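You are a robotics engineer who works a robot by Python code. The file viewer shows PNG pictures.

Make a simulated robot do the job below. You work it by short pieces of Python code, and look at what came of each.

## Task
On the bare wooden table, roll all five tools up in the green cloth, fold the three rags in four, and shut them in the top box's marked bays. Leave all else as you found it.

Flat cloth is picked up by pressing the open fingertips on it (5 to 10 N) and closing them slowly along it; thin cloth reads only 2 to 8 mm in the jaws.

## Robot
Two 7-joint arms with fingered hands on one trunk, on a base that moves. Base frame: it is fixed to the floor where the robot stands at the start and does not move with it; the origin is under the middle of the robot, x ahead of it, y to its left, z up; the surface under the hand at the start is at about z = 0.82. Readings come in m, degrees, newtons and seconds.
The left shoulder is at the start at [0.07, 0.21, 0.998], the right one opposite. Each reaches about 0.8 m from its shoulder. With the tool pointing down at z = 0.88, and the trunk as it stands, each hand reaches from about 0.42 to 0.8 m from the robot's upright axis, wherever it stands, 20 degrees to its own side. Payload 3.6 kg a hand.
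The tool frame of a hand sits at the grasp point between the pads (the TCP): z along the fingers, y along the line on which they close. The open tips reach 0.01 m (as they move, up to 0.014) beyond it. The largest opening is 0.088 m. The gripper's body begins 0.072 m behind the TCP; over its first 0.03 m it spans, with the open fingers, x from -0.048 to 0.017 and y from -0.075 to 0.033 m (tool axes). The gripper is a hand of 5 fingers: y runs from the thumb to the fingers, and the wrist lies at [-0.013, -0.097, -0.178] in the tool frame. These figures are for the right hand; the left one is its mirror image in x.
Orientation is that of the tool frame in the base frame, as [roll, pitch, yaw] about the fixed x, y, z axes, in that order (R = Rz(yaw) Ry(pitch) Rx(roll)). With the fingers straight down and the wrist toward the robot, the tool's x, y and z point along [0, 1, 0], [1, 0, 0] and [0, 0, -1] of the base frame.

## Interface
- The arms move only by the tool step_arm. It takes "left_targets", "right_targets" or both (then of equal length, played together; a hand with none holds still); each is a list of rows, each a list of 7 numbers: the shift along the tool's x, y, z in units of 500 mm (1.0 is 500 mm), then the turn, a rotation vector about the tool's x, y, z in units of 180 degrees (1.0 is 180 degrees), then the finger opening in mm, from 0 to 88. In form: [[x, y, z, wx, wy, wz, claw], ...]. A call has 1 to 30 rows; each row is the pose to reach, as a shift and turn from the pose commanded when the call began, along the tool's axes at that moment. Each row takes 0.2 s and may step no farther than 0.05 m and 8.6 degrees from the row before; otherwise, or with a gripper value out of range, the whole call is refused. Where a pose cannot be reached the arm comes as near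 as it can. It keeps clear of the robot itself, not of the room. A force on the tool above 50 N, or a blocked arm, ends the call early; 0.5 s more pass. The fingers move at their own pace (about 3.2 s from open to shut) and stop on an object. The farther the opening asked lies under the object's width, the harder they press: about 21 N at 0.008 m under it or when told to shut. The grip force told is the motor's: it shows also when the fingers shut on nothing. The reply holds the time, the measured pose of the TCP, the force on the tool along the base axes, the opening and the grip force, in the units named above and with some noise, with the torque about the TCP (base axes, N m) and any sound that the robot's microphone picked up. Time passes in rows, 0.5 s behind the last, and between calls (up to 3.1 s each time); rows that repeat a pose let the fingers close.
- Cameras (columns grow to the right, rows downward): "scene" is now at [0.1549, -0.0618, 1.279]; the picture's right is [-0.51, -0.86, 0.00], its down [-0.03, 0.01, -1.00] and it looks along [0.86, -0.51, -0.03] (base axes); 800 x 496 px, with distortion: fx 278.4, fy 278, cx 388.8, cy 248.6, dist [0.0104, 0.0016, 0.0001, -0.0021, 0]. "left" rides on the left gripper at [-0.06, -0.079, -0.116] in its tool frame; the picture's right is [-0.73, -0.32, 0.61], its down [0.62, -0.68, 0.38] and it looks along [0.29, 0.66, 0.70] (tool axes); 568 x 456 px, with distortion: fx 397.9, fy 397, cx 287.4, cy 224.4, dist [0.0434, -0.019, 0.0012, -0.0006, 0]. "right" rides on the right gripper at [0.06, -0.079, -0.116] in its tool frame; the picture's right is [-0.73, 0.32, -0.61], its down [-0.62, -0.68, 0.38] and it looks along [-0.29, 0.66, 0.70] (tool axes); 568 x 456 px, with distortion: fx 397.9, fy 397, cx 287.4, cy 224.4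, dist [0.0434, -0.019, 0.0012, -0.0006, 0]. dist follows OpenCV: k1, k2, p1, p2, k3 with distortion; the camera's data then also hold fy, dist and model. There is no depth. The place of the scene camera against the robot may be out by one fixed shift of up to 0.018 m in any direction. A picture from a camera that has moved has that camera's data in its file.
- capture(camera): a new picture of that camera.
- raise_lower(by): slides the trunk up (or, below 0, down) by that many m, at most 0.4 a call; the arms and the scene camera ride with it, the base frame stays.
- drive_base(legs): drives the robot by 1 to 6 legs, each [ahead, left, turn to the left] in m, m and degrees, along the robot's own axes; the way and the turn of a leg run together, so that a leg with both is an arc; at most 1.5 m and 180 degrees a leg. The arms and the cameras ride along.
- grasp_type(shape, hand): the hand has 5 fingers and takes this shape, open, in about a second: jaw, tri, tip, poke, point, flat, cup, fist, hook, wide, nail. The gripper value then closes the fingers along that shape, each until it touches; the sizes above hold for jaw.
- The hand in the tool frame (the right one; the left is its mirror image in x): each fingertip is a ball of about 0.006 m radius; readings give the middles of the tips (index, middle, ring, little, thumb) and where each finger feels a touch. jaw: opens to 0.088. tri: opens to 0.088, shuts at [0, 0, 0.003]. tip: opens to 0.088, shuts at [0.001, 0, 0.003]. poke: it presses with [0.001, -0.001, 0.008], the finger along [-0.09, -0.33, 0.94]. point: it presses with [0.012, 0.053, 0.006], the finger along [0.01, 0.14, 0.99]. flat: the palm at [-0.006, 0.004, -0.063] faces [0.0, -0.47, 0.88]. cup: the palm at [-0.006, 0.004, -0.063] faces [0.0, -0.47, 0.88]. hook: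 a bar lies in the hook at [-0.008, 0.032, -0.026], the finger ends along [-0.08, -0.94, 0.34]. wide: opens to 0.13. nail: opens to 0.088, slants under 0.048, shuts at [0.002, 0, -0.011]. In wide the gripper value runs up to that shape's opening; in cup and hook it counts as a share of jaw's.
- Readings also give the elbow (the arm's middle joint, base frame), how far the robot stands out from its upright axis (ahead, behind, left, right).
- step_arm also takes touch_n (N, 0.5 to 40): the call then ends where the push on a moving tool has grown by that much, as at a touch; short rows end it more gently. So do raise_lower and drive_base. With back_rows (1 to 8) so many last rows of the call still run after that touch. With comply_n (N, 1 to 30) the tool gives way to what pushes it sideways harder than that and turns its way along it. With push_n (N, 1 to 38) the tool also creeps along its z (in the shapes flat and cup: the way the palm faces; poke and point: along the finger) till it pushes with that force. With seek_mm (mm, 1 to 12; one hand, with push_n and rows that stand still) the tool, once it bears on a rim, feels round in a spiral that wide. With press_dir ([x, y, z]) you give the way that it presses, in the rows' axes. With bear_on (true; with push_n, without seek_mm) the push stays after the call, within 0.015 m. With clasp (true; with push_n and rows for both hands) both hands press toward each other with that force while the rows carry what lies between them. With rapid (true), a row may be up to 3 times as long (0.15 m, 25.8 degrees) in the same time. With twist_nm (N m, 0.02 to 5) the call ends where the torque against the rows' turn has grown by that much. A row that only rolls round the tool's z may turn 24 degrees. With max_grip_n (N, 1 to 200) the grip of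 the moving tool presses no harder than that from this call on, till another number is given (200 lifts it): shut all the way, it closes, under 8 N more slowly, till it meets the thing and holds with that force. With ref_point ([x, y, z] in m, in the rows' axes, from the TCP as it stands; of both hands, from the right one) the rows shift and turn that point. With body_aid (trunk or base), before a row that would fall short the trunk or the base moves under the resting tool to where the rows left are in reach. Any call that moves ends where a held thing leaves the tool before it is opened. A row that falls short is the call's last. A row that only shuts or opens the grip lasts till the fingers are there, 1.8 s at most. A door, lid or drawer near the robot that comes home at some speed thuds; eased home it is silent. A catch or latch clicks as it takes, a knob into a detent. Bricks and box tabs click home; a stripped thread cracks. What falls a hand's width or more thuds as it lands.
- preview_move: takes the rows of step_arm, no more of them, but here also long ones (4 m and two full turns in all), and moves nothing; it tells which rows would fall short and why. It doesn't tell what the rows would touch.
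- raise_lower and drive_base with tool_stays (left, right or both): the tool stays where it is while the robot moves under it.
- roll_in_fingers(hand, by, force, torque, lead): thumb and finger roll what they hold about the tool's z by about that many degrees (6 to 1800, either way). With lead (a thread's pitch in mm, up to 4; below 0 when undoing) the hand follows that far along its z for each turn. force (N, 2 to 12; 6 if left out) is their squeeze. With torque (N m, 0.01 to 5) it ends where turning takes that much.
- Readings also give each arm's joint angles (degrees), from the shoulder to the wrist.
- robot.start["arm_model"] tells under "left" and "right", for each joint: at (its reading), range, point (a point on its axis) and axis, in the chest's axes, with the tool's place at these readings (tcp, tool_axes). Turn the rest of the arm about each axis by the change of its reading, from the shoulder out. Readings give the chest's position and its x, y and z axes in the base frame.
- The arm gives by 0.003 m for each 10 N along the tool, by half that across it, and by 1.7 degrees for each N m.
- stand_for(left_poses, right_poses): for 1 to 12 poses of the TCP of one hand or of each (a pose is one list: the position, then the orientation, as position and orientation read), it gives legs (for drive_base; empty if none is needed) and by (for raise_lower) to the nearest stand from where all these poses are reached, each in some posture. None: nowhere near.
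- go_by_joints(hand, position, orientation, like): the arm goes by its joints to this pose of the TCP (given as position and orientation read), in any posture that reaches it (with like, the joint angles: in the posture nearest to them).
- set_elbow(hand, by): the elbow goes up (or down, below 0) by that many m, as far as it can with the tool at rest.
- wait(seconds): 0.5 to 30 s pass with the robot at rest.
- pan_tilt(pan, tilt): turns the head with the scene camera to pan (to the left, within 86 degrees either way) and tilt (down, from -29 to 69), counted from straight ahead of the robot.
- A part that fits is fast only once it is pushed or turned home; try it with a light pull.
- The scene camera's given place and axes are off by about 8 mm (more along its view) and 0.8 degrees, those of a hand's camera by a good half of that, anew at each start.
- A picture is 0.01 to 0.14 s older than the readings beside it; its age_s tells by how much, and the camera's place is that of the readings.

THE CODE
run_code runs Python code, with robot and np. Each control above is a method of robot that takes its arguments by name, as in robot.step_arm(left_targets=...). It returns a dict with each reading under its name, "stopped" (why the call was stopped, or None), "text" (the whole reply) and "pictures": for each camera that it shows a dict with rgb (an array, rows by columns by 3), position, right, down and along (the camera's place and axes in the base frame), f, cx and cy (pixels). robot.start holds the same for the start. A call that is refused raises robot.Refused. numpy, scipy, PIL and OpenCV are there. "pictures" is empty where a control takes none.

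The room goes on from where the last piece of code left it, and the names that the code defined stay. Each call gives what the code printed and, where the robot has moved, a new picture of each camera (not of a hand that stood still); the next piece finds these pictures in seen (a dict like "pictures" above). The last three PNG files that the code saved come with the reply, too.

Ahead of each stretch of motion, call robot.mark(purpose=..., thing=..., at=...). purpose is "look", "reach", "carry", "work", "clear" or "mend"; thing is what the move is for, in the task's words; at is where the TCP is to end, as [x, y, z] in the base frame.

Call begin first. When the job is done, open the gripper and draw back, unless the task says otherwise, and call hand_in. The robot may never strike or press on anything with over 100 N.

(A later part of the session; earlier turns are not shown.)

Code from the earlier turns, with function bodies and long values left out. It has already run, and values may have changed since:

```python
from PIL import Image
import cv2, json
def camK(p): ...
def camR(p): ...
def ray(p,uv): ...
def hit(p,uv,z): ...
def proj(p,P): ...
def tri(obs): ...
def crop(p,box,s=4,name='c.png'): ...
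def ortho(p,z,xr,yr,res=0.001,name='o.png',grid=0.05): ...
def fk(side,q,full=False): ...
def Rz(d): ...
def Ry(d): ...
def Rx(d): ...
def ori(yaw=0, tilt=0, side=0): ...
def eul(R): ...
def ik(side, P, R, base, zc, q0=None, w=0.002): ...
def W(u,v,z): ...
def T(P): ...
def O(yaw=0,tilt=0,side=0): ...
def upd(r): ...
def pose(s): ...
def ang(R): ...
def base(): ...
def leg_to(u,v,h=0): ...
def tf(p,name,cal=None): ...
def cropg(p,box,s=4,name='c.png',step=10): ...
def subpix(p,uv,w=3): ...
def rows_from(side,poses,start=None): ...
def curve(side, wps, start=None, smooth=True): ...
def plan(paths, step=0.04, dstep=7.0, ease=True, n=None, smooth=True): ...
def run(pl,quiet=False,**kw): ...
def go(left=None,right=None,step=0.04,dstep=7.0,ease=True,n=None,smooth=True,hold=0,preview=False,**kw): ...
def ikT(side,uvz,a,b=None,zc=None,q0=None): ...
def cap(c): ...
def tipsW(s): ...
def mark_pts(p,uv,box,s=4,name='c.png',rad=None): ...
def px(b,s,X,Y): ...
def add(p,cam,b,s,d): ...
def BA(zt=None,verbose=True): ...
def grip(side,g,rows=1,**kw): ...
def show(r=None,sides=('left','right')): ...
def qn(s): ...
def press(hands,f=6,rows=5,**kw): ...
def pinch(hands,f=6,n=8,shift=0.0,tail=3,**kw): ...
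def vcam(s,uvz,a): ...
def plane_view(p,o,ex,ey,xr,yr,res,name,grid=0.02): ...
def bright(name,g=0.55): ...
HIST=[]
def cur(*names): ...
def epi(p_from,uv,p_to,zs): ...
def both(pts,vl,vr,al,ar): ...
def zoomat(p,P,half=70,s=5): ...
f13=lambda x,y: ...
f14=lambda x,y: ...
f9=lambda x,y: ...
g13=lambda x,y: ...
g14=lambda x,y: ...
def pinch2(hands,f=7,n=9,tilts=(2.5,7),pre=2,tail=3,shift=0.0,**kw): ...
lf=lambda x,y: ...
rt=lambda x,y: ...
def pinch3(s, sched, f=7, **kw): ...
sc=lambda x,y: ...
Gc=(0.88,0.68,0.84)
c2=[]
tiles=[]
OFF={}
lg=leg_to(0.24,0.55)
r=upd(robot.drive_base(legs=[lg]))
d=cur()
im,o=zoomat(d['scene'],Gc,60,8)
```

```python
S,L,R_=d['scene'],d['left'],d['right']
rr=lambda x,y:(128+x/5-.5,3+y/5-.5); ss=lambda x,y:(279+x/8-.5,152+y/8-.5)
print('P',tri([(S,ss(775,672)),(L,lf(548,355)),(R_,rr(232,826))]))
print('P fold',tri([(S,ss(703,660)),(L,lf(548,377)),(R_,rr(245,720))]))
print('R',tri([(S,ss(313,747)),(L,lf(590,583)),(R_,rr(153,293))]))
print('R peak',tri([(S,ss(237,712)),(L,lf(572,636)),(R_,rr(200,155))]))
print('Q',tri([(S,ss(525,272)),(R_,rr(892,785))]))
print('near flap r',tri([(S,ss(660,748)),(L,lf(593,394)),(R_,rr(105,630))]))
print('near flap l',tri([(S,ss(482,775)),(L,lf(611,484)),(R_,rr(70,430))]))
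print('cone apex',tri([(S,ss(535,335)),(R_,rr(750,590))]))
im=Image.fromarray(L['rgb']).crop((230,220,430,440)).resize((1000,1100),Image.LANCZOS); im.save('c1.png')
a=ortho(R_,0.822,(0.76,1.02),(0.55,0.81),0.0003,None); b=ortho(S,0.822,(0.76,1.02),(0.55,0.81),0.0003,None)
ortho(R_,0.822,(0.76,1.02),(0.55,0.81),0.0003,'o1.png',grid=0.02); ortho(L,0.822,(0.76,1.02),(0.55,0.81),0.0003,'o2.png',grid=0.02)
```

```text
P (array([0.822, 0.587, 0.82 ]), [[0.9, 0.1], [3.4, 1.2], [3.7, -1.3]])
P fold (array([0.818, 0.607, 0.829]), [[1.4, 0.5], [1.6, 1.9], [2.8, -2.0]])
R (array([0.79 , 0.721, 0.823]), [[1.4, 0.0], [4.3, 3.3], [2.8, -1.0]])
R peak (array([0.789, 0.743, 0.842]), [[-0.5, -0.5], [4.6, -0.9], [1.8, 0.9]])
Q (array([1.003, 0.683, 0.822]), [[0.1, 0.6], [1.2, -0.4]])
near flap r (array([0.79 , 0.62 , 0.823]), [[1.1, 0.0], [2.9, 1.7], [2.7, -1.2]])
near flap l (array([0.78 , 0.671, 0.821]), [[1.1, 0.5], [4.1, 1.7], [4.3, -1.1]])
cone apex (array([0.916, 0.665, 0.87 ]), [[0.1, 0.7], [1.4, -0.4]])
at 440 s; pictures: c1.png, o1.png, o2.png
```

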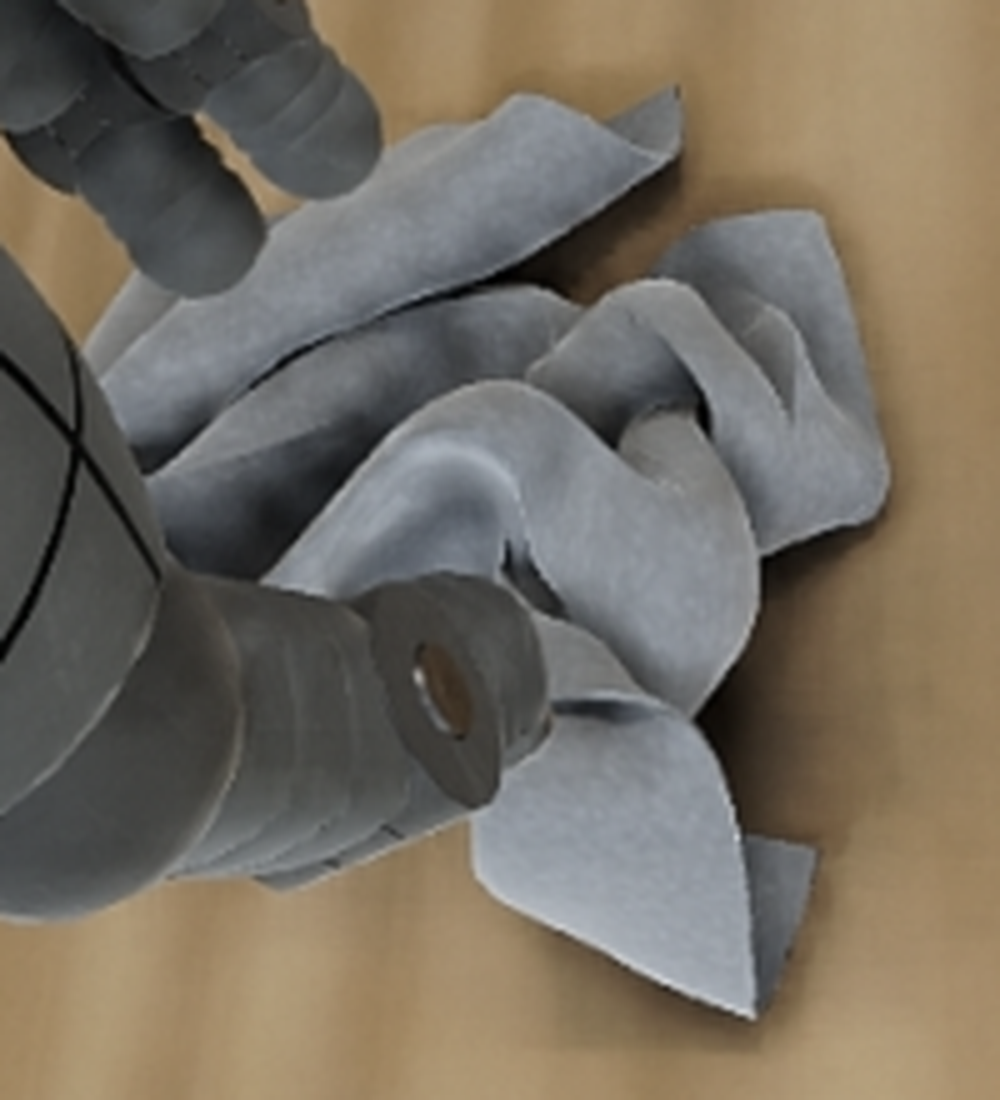

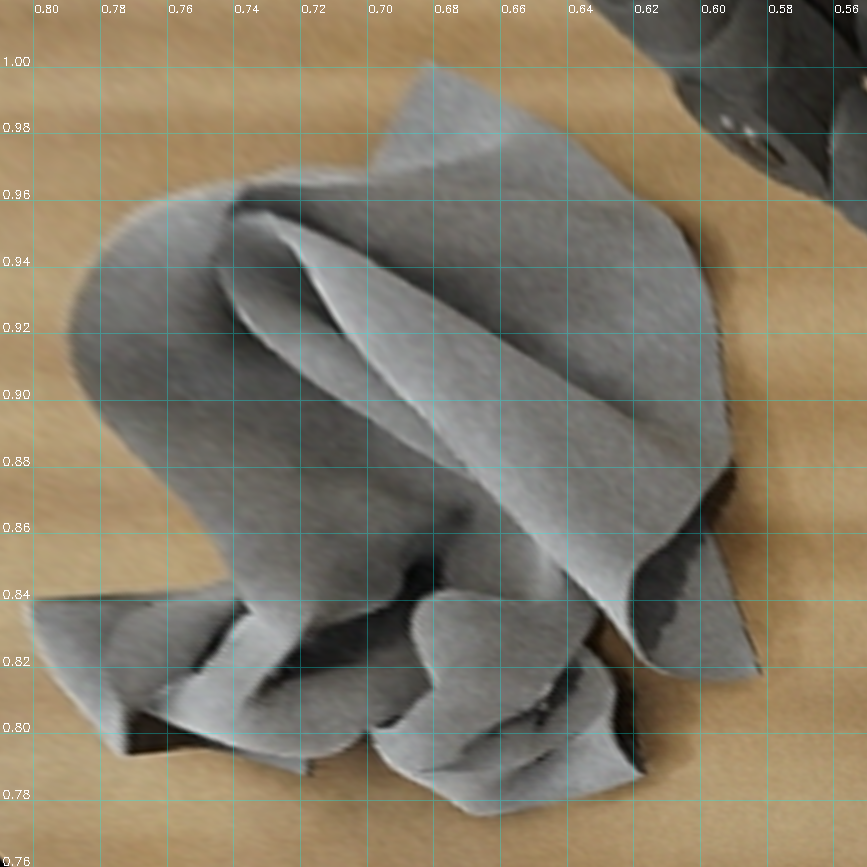

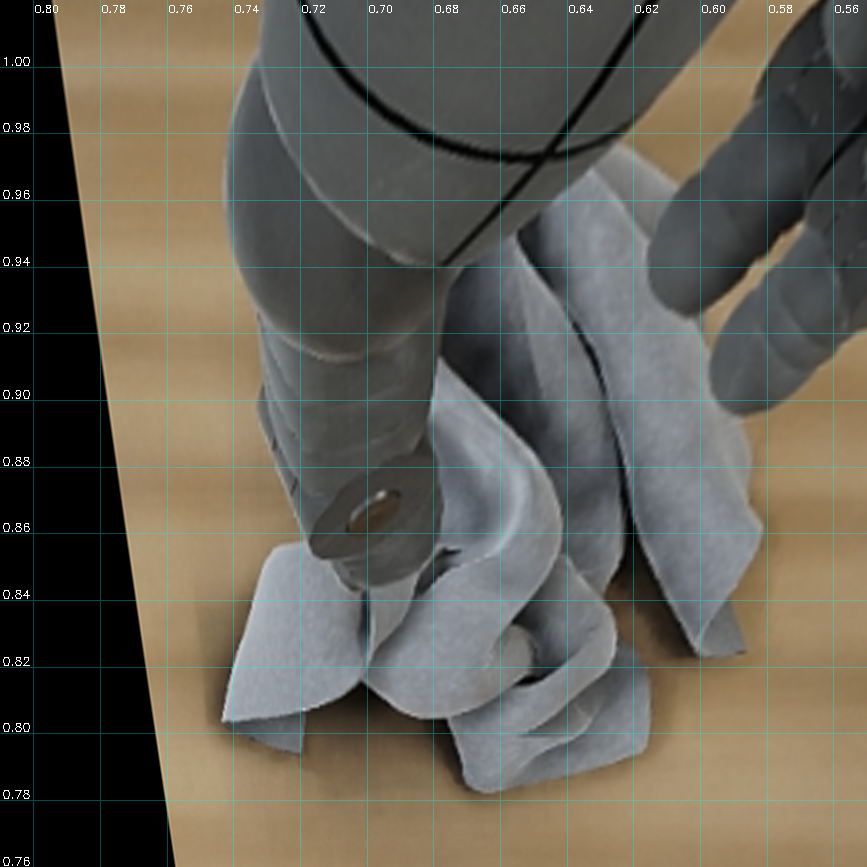

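```python
def curve3(pa,A,pb,Bp,n=60):
    Bp=np.array(Bp,float); t=np.r_[0,np.cumsum(np.linalg.norm(np.diff(Bp,axis=0),axis=1))]; tt=np.linspace(0,t[-1],n)
    Bs=np.c_[np.interp(tt,t,Bp[:,0]),np.interp(tt,t,Bp[:,1])]
    out=[]
    for a in A:
        best=min(((np.abs(np.array(e)).sum(),X) for X,e in (tri([(pa,a),(pb,tuple(b))]) for b in Bs)),key=lambda x:x[0])
        out.append((np.round(best[1],3).tolist(),round(float(best[0]),1)))
    return out
ll=lambda x,y:(230+x/5-.5,220+y/5-.5)
A=[rr(*p) for p in [(245,720),(290,698),(340,712),(385,745),(425,810),(470,865),(515,902)]]
for x in curve3(R_,A,S,[ss(*p) for p in [(703,660),(715,625),(735,580),(757,535),(755,480)]]): print(x)
print()
for x in curve3(R_,A,L,[ll(*p) for p in [(662,160),(610,125),(560,100),(520,95),(475,123),(430,128)]]): print(x)
for y in (-40,-25,-10): print(y,ikT('right',(0.843,0.607,0.832),(y,0,0),q0=qn('right')),ikT('right',(0.843,0.607,0.832),(y,0,0),q0=np.array([60,10,-60,70,20,-50,60.])))
Lw=[((0.72,0.76,1.01),(-62,4,0),34),((0.70,0.80,1.0),(-65,4,0),34)]
Rw=[((0.82,0.52,0.95),(15,2,0),44),((0.843,0.607,0.87),(-25,0,0),44)]
r=go(left=Lw,right=Rw,preview=True)
```

```text
([0.819, 0.61, 0.825], 5.3)
([0.822, 0.608, 0.834], 0.3)
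([0.83, 0.605, 0.84], 0.3)
([0.84, 0.602, 0.839], 0.3)
([0.857, 0.602, 0.826], 0.1)
([0.873, 0.6, 0.818], 0.3)
([0.886, 0.597, 0.815], 0.3)

([0.819, 0.605, 0.829], 7.6)
([0.821, 0.607, 0.836], 0.2)
([0.828, 0.602, 0.843], 0.1)
([0.838, 0.597, 0.845], 0.3)
([0.851, 0.591, 0.838], 0.0)
([0.867, 0.59, 0.829], 0.1)
([0.879, 0.587, 0.826], 0.4)
-40 (array([  80.,  -11., -110.,   49.,   58.,  -80.,  111.]), np.float64(0.0), np.float64(0.0), array([0.598, 0.434, 1.107])) (array([  80.,  -11., -110.,   49.,   58.,  -80.,  111.]), np.float64(0.0), np.float64(0.0), array([0.598, 0.434, 1.107]))
-25 (array([  76.,   -3., -100.,   60.,   44.,  -78.,   99.]), np.float64(0.0), np.float64(0.0), array([0.602, 0.394, 1.088])) (array([ 73.,  -3., -95.,  60.,  40., -80.,  97.]), np.float64(0.0), np.float64(0.0), array([0.599, 0.392, 1.075]))
-10 (array([  82.,    1., -110.,   67.,   51.,  -66.,   94.]), np.float64(0.0), np.float64(0.0), array([0.611, 0.372, 1.116])) (array([ 58.,   1., -70.,  67.,  18., -80.,  71.]), np.float64(0.0), np.float64(0.0), array([0.573, 0.373, 1.01 ]))
14 rows; right hand would fall short: row 4, 5, 6, 7, 8, 9, 10, 11, 12, 13, 14 (row 4: joint 3, 7 at its end (1 is at the shoulder); short by 0.011 m and 4.0 degrees; the last pose is in reach with the trunk moved by -0.05 m; with body_aid the robot looks for a place from which the rows are in reach)
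left fingertips at the last pose, as now bent (base frame): [[0.633, 0.832, 0.999], [0.645, 0.839, 0.999], [0.641, 0.874, 1.047], [0.649, 0.88, 1.052], [0.616, 0.876, 0.997]]
right fingertips at the last pose, as now bent (base frame): [[0.811, 0.675, 0.867], [0.806, 0.662, 0.867], [0.774, 0.658, 0.917], [0.77, 0.65, 0.922], [0.764, 0.684, 0.868]]
at 440 s; pictures: scene
```

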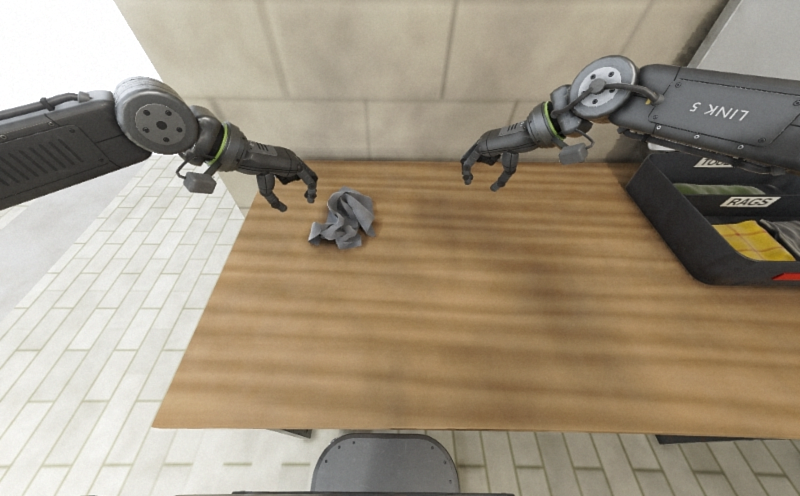

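```python
for p,a in [((0.845,0.611,0.83),(-18,2,0)),((0.67,0.61,0.89),(-30,2,0)),((0.68,0.87,0.93),(-70,2,0)),((0.68,0.87,0.93),(-90,2,0))]: print(ikT('left',p,a,q0=qn('left')))
Lw=[((0.80,0.65,0.945),(-35,3,0),34),((0.838,0.611,0.875),(-18,2.5,0),34)]
r=go(left=Lw,preview=True)
if 'every row is in reach' in r['text']:
    robot.mark(purpose='reach',thing='grey rag, near right corner',at=W(0.845,0.611,0.83).tolist())
    r=go(left=Lw)
    d=cur()
    im=np.hstack([d['left']['rgb'],d['right']['rgb']]); Image.fromarray(im).resize((1704,684),Image.LANCZOS).save('h.png')
    ortho(d['left'],0.822,(0.77,0.93),(0.55,0.70),0.0002,'o1.png',grid=0.02)
```

```text
(array([ 68.,  27., -87.,  85.,  41., -53.,  53.]), np.float64(0.0), np.float64(0.0), array([0.573, 0.884, 1.059]))
(array([ 65.,  44., -85., 129.,  35., -70.,  60.]), np.float64(0.0), np.float64(0.0), array([0.528, 0.96 , 1.066]))
(array([ 82.,  81., -92., 107., 118., -55., -57.]), np.float64(0.0), np.float64(0.0), array([0.381, 1.069, 1.154]))
(array([ 79.,  75., -88.,  98., 124., -69., -77.]), np.float64(0.0), np.float64(0.0), array([0.412, 1.059, 1.147]))
7 rows; every row is in reach
left fingertips at the last pose, as now bent (base frame): [[0.803, 0.668, 0.873], [0.806, 0.682, 0.873], [0.778, 0.702, 0.922], [0.78, 0.712, 0.927], [0.759, 0.685, 0.872]]
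left uvz [0.8378, 0.6091, 0.8749] ang [-18.1   2.6   0. ] w 0.0343 g 0.0 F [0.6, 0.2, 0.1] q [79, 30, -96, 92, 46, -54, 60]
at 443 s; pictures: scene, right, left, h.png, o1.png
```

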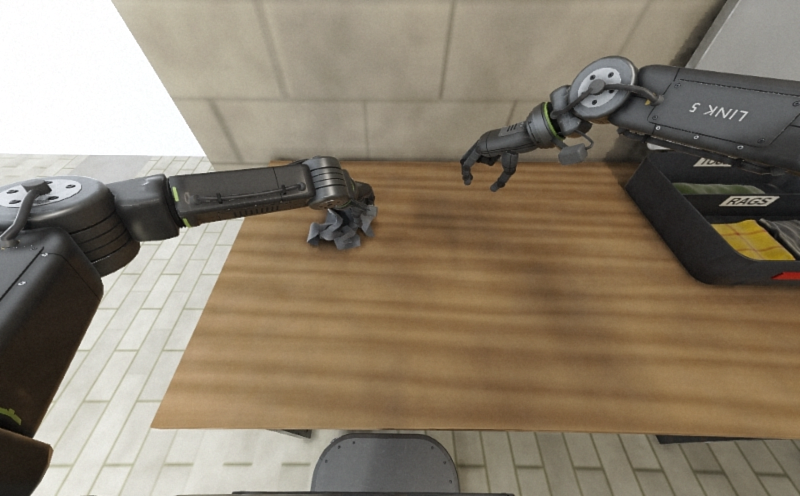

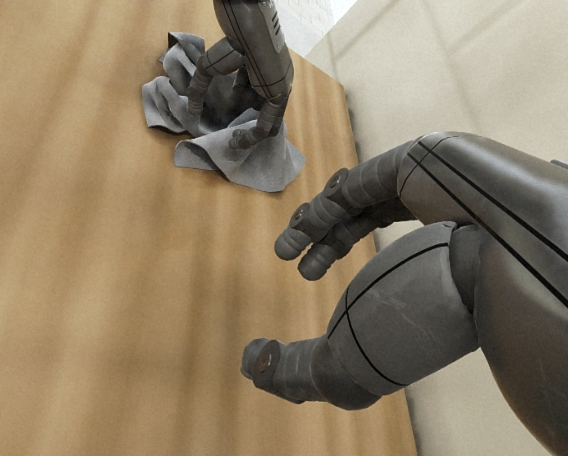

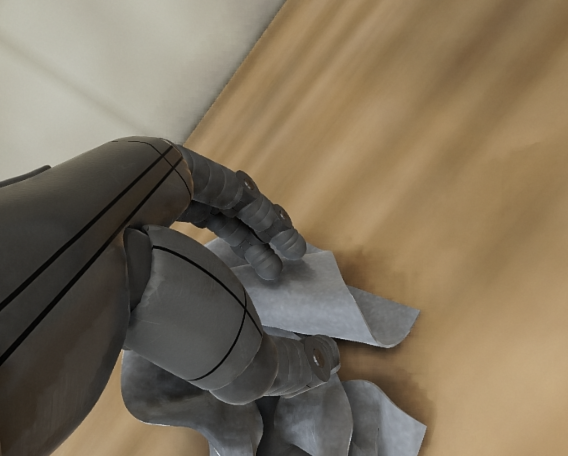

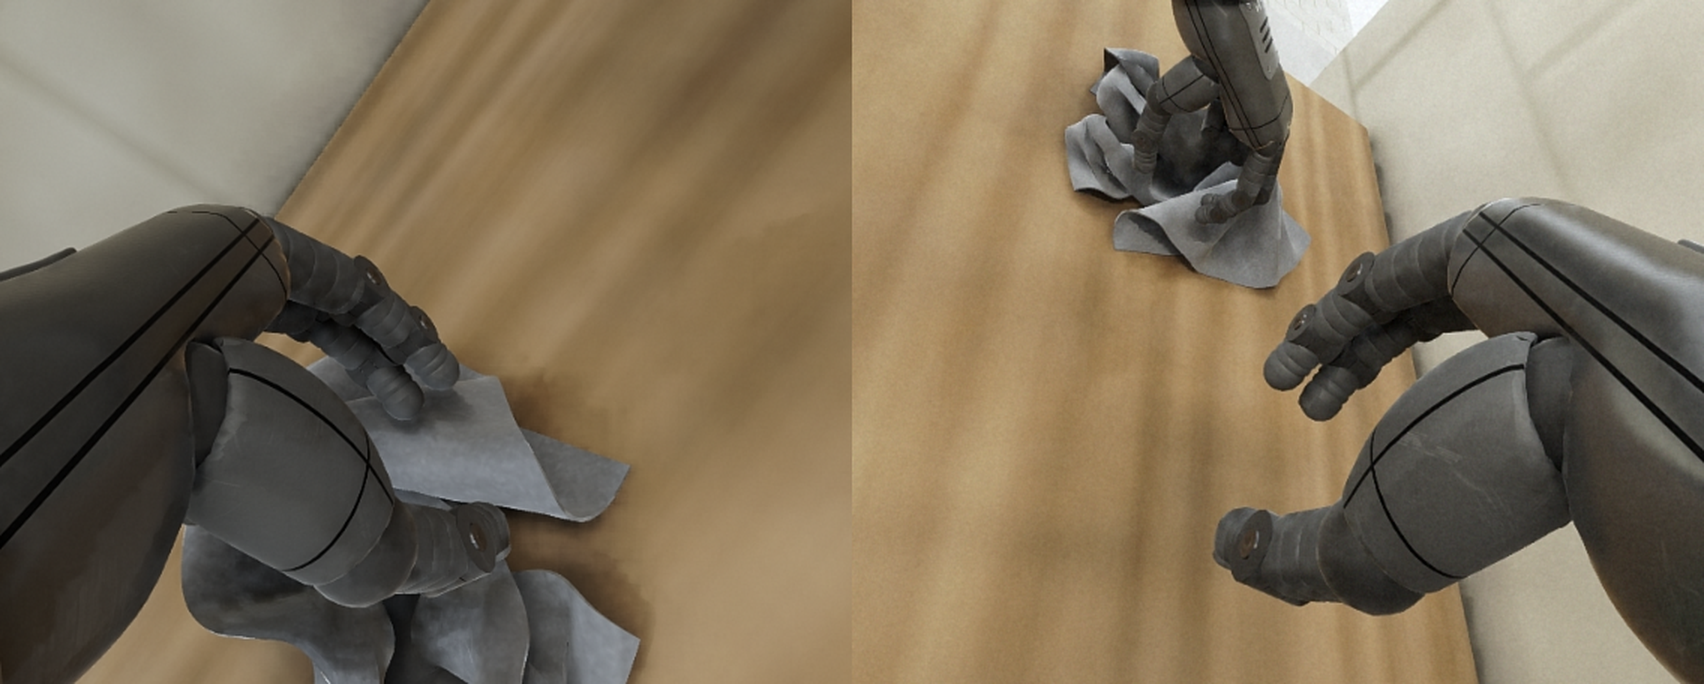

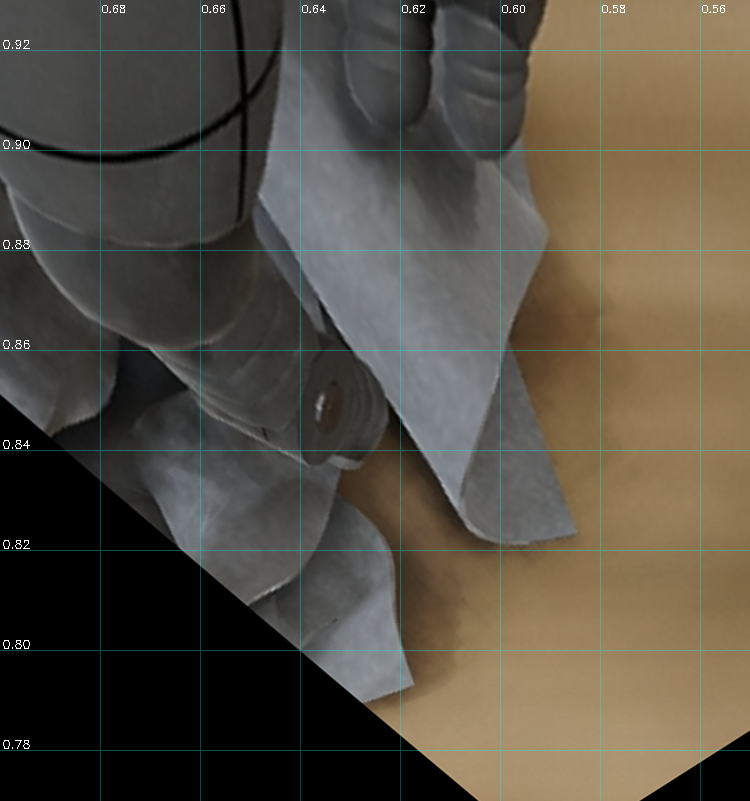

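```python
r=go(left=[((0.846,0.6105,0.855),(-20,2.5,0),33),((0.846,0.6105,0.832),(-20,2.5,0),33)],step=0.02)
r=press(['left'],6,3)
print(np.round([T(x) for x in tipsW('left')],4)[[0,1,4]])
d=cur('left','right')
im=np.hstack([d['left']['rgb'],d['right']['rgb']]); Image.fromarray(im).resize((1704,684),Image.LANCZOS).save('h0.png')
robot.mark(purpose='work',thing='grey rag: pinch the corner',at=W(0.846,0.61,0.829).tolist())
r=pinch2(['left'],6,n=9,tilts=(2.5,5),pre=0,shift=0.002,max_grip_n=14)
print(np.round([T(x) for x in tipsW('left')],4)[[0,1,4]])
d=cur()
im=np.hstack([d['left']['rgb'],d['right']['rgb']]); Image.fromarray(im).resize((1704,684),Image.LANCZOS).save('h.png')
```

```text
left uvz [0.8463, 0.6111, 0.832] ang [-19.8   2.4   0.1] w 0.0337 g 0.1 F [0.1, 0.3, 0.5] q [75, 28, -97, 85, 44, -48, 57]
left uvz [0.8461, 0.6106, 0.831] ang [-19.8   2.4   0. ] w 0.0321 g 0.1 F [0.2, 0.8, 7.4] q [75, 28, -97, 85, 44, -48, 56]
   touch [None, None, None, None, [-0.0032, -0.0262, 0.0102]]
   {'left_mean force': [0.2, 0.69, 4.35]}
[[0.864 0.597 0.829]
 [0.87  0.61  0.829]
 [0.825 0.619 0.827]]
left uvz [0.8475, 0.6104, 0.83] ang [-19.7   5.1   0. ] w 0.0094 g 13.8 F [-0.2, 1.2, 6.3] q [73, 29, -96, 86, 39, -47, 59]
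   {'left_mean force': [-0.71, 0.91, 7.74]}
[[0.856 0.6   0.827]
 [0.859 0.615 0.83 ]
 [0.845 0.609 0.83 ]]
at 448 s; pictures: scene, left, h0.png, h.png
```

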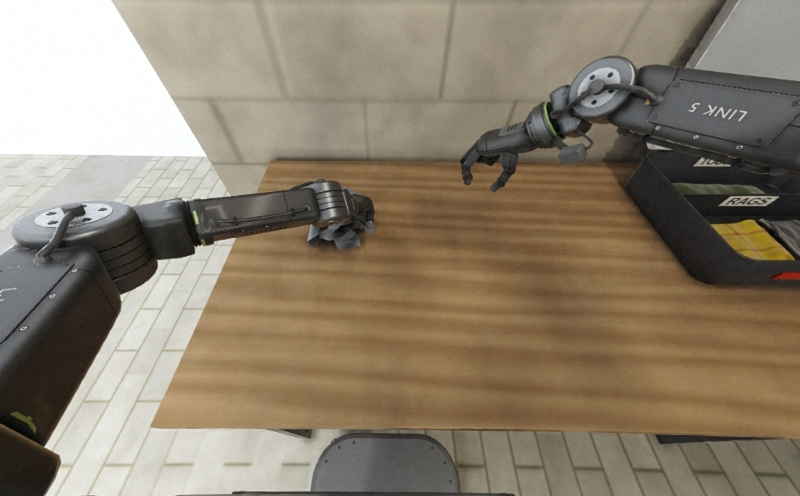

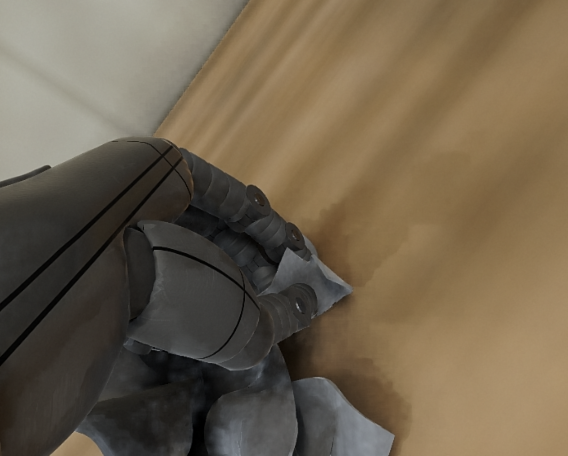

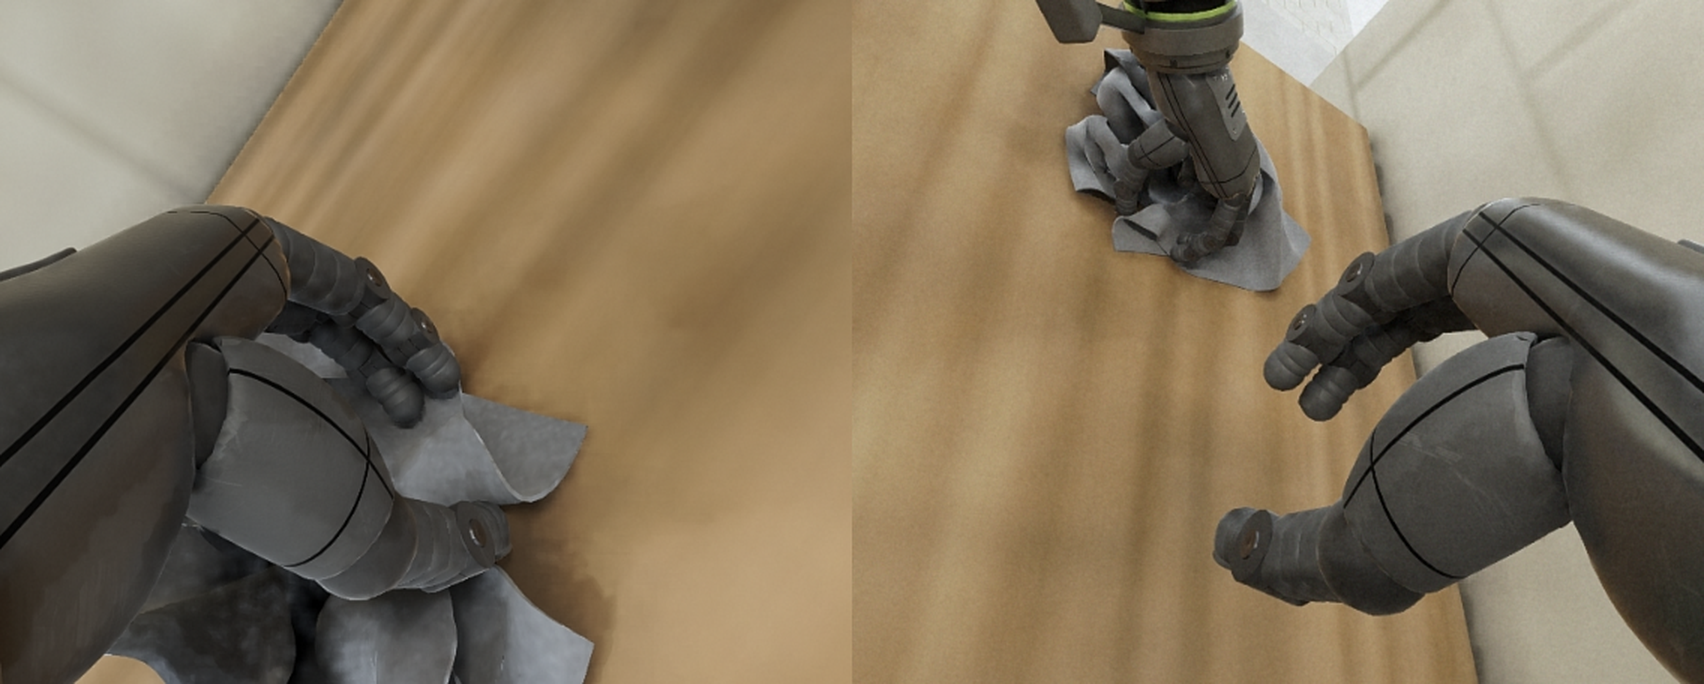

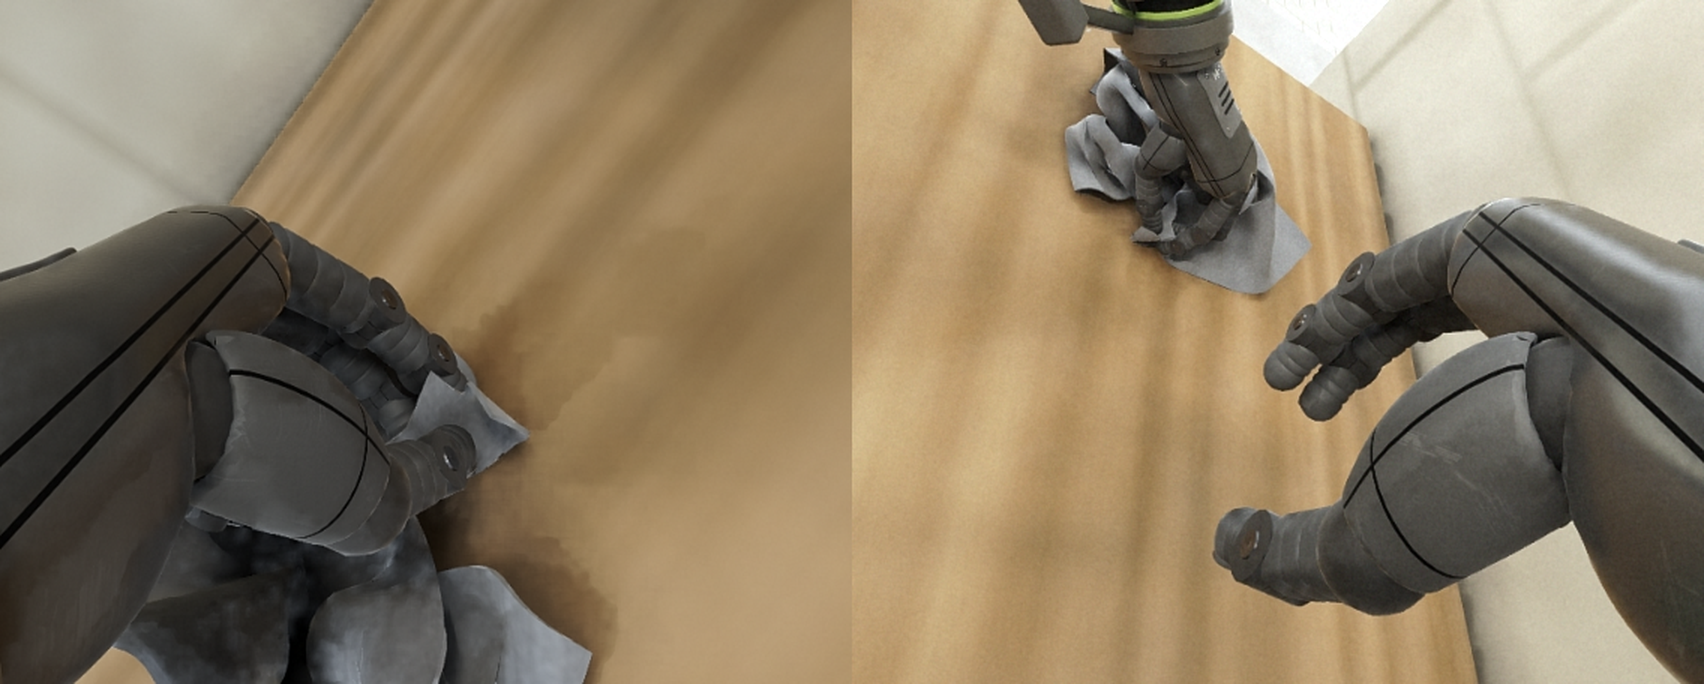

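```python
robot.mark(purpose='work',thing='grey rag: draw its edge out',at=W(0.675,0.63,0.945).tolist())
r=go(left=[((0.838,0.608,0.865),(-21,4,0),0),((0.77,0.605,0.92),(-27,3,0),0),((0.675,0.63,0.945),(-40,3,0),0)],step=0.026)
d=cur()
im=np.hstack([d['left']['rgb'],d['right']['rgb']]); Image.fromarray(im).resize((1704,684),Image.LANCZOS).save('h.png')
crop(d['scene'],(250,160,450,310),6,'c.png')
```

```text
left uvz [0.6762, 0.63, 0.9437] ang [-40.3   3.1   0.1] w 0.008 g 13.9 F [0.5, 0.2, -0.3] q [85, 52, -95, 131, 52, -56, 50]
at 451 s; pictures: scene, left, h.png, c.png
```

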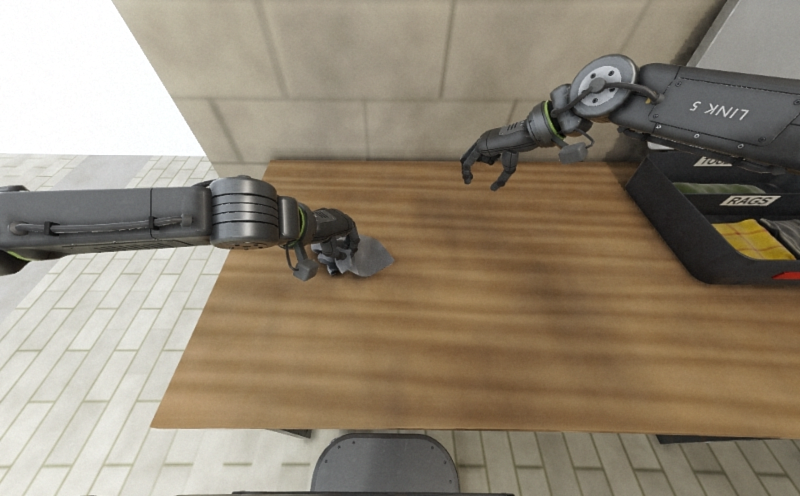

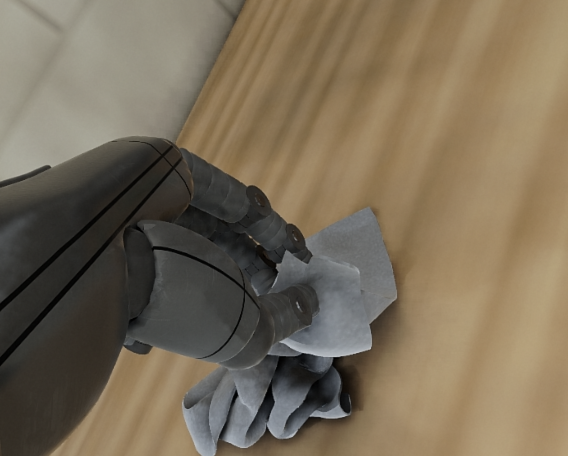

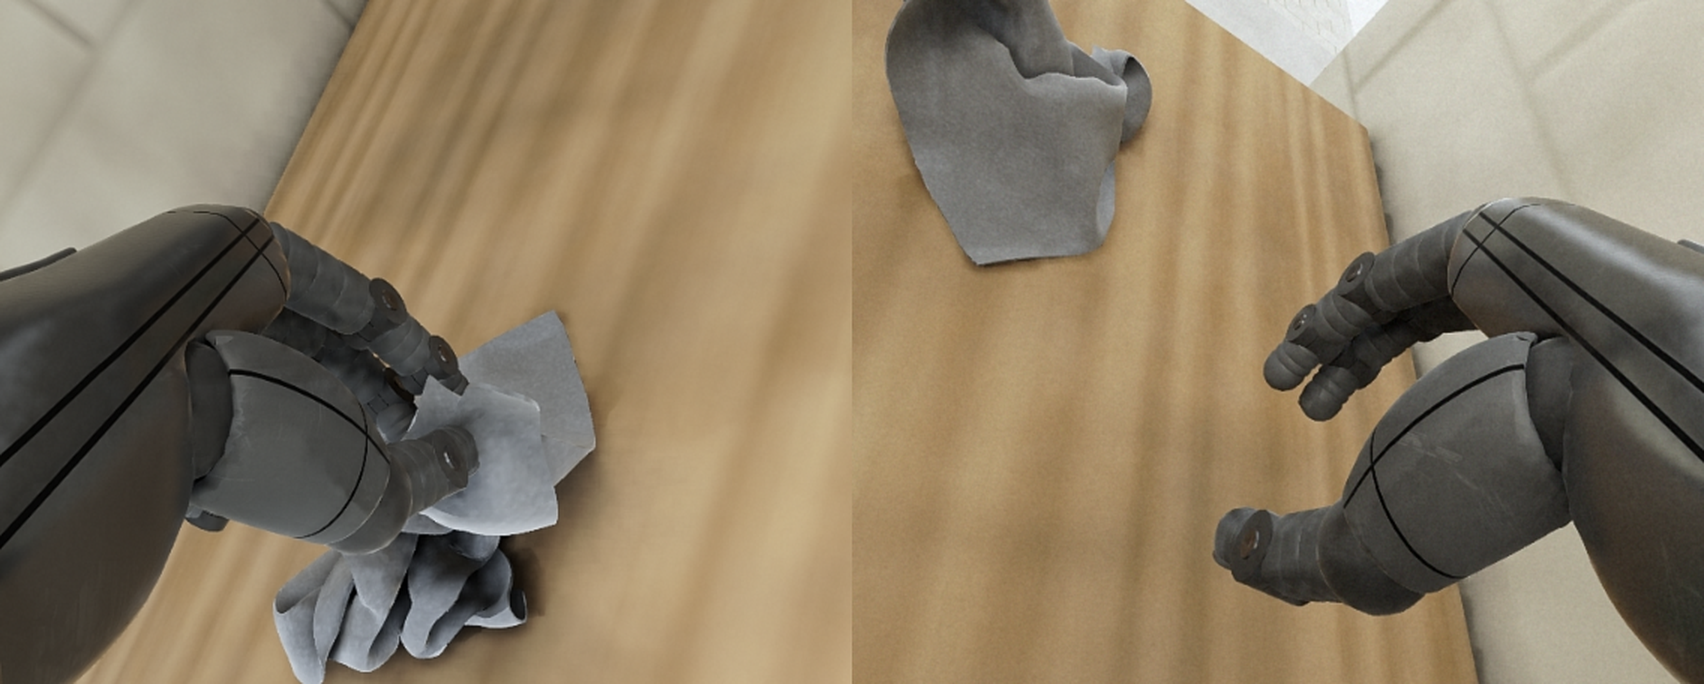

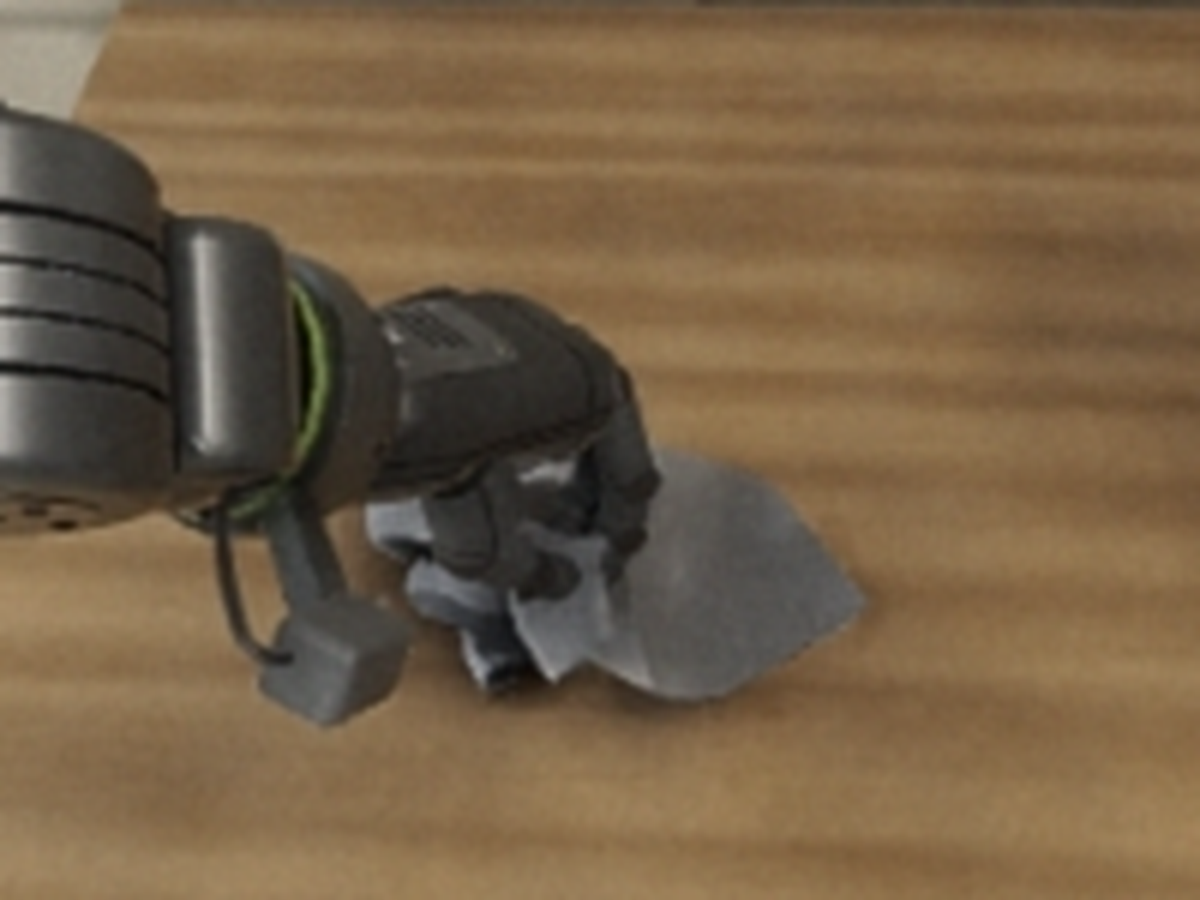

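```python
im=Image.fromarray(np.clip(d['right']['rgb']*1.3,0,255).astype('u1')).crop((0,0,220,200)).resize((1100,1000),Image.LANCZOS); im.save('c1.png')
im=Image.fromarray(np.clip(d['left']['rgb']*1.3,0,255).astype('u1')).crop((170,190,420,456)).resize((1000,1064),Image.LANCZOS); im.save('c2.png')
sc=lambda x,y:(250+x/6-.5,160+y/6-.5)
print(tri([(d['scene'],sc(867,600)),(d['left'],lf(555,311)),(d['right'],rt(978,264))]))
print(tri([(d['scene'],sc(770,480)),(d['right'],rt(1102,246))]))
print(tri([(d['scene'],sc(715,697)),(d['left'],lf(594,447))]))
print(tri([(d['scene'],sc(550,683)),(d['left'],lf(557,523))]))
```

```text
(array([0.746, 0.539, 0.823]), [[1.0, 0.6], [2.0, 1.1], [4.2, -2.0]])
(array([0.809, 0.58 , 0.822]), [[-0.2, -0.4], [-1.0, 0.4]])
(array([0.711, 0.598, 0.813]), [[-0.0, 0.1], [-0.3, -0.2]])
(array([0.646, 0.635, 0.929]), [[0.3, -1.2], [5.5, 3.7]])
at 451 s; pictures: c1.png, c2.png
```

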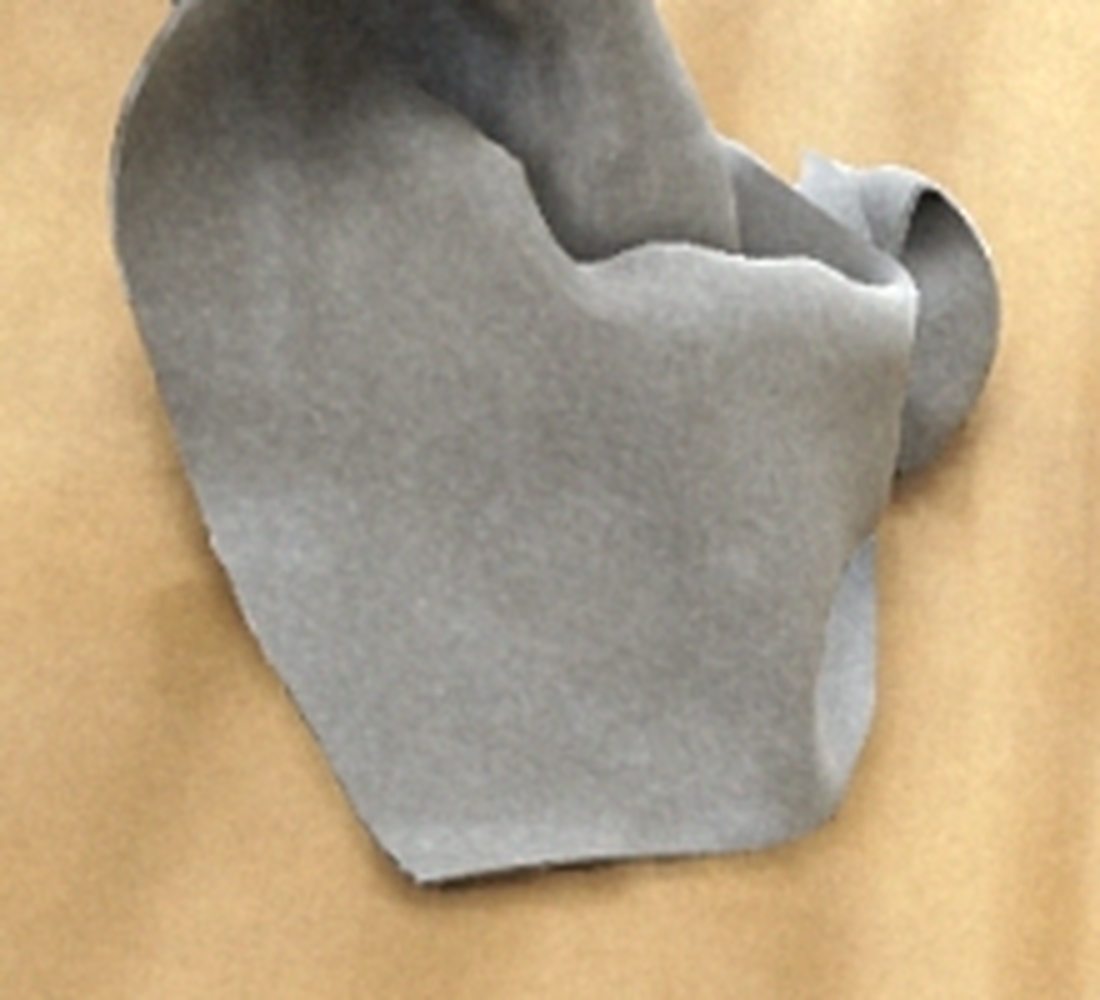

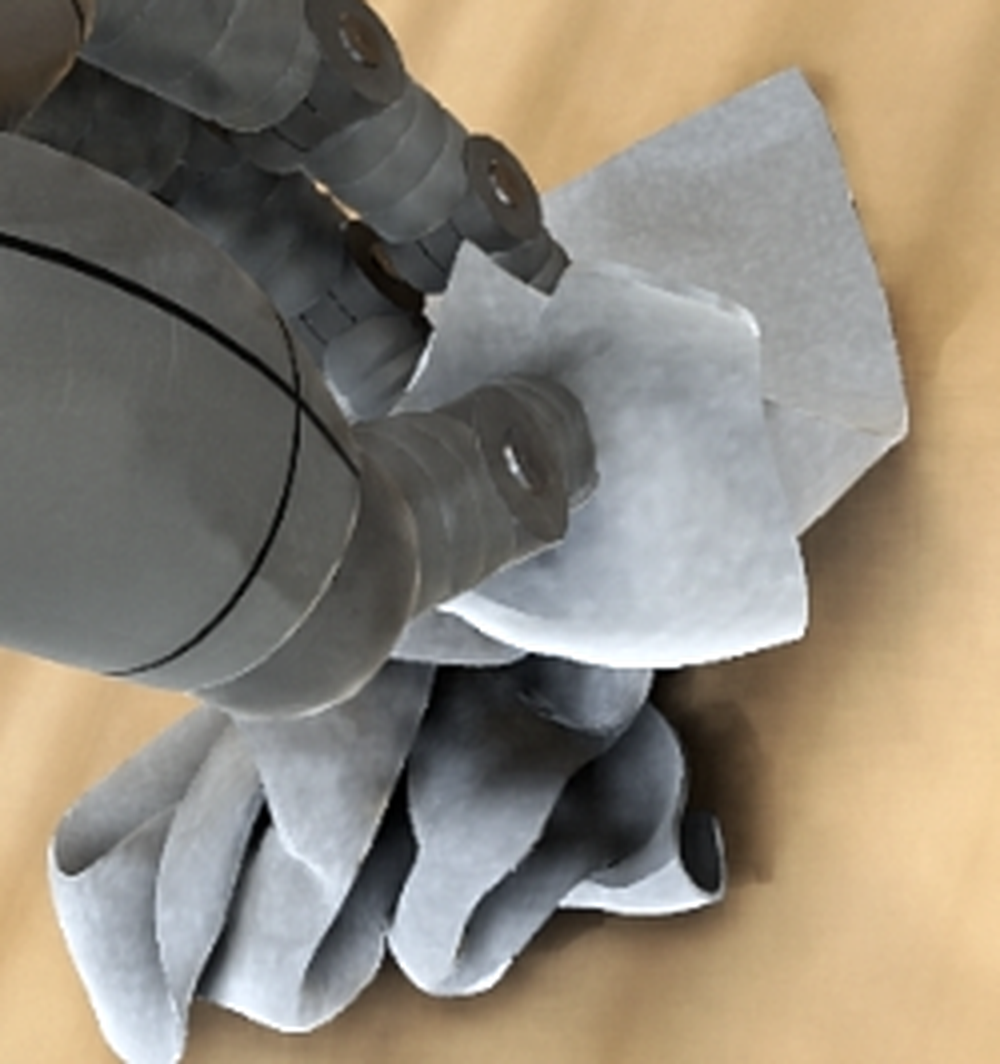

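```python
Lw=[((0.664,0.652,0.94),(-46,3,0),0),((0.655,0.675,0.932),(-52,3,0),0)]
Rw=[((0.775,0.49,0.935),(95,2,0),32),((0.757,0.555,0.868),(113,1,0),32)]
r=go(left=Lw+[Lw[-1]],right=Rw+[((0.745,0.58,0.83),(115,1,0),32)],preview=True)
if 'every row is in reach' in r['text']:
    robot.mark(purpose='reach',thing='grey rag, second corner',at=W(0.747,0.575,0.83).tolist())
    r=go(left=Lw,right=Rw)
    d=cur()
    im=np.hstack([d['left']['rgb'],d['right']['rgb']]); Image.fromarray(np.clip(im*1.15,0,255).astype('u1')).resize((1704,684),Image.LANCZOS).save('h.png')
    ortho(d['right'],0.822,(0.67,0.85),(0.50,0.68),0.0002,'o1.png',grid=0.02)
    ortho(d['left'],0.822,(0.67,0.85),(0.50,0.68),0.0002,'o2.png',grid=0.02)
```

```text
10 rows; every row is in reach
left fingertips at the last pose, as now bent (base frame): [[0.594, 0.716, 0.929], [0.605, 0.728, 0.929], [0.604, 0.748, 0.986], [0.611, 0.755, 0.99], [0.589, 0.73, 0.932]]
right fingertips at the last pose, as now bent (base frame): [[0.674, 0.66, 0.827], [0.686, 0.667, 0.827], [0.713, 0.648, 0.877], [0.722, 0.651, 0.882], [0.704, 0.622, 0.827]]
left uvz [0.6545, 0.6748, 0.9316] ang [-51.7   2.8  -0.2] w 0.008 g 14.1 F [0.6, 0.4, 0.3] q [86, 63, -98, 133, 63, -46, 27]
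right uvz [0.7572, 0.5554, 0.8677] ang [113.    1.    0.1] w 0.0321 g 0.0 F [0.6, 0.0, -0.1] q [84, 20, -103, 70, -52, 60, 102]
at 454 s; pictures: scene, right, left, h.png, o1.png, o2.png
```

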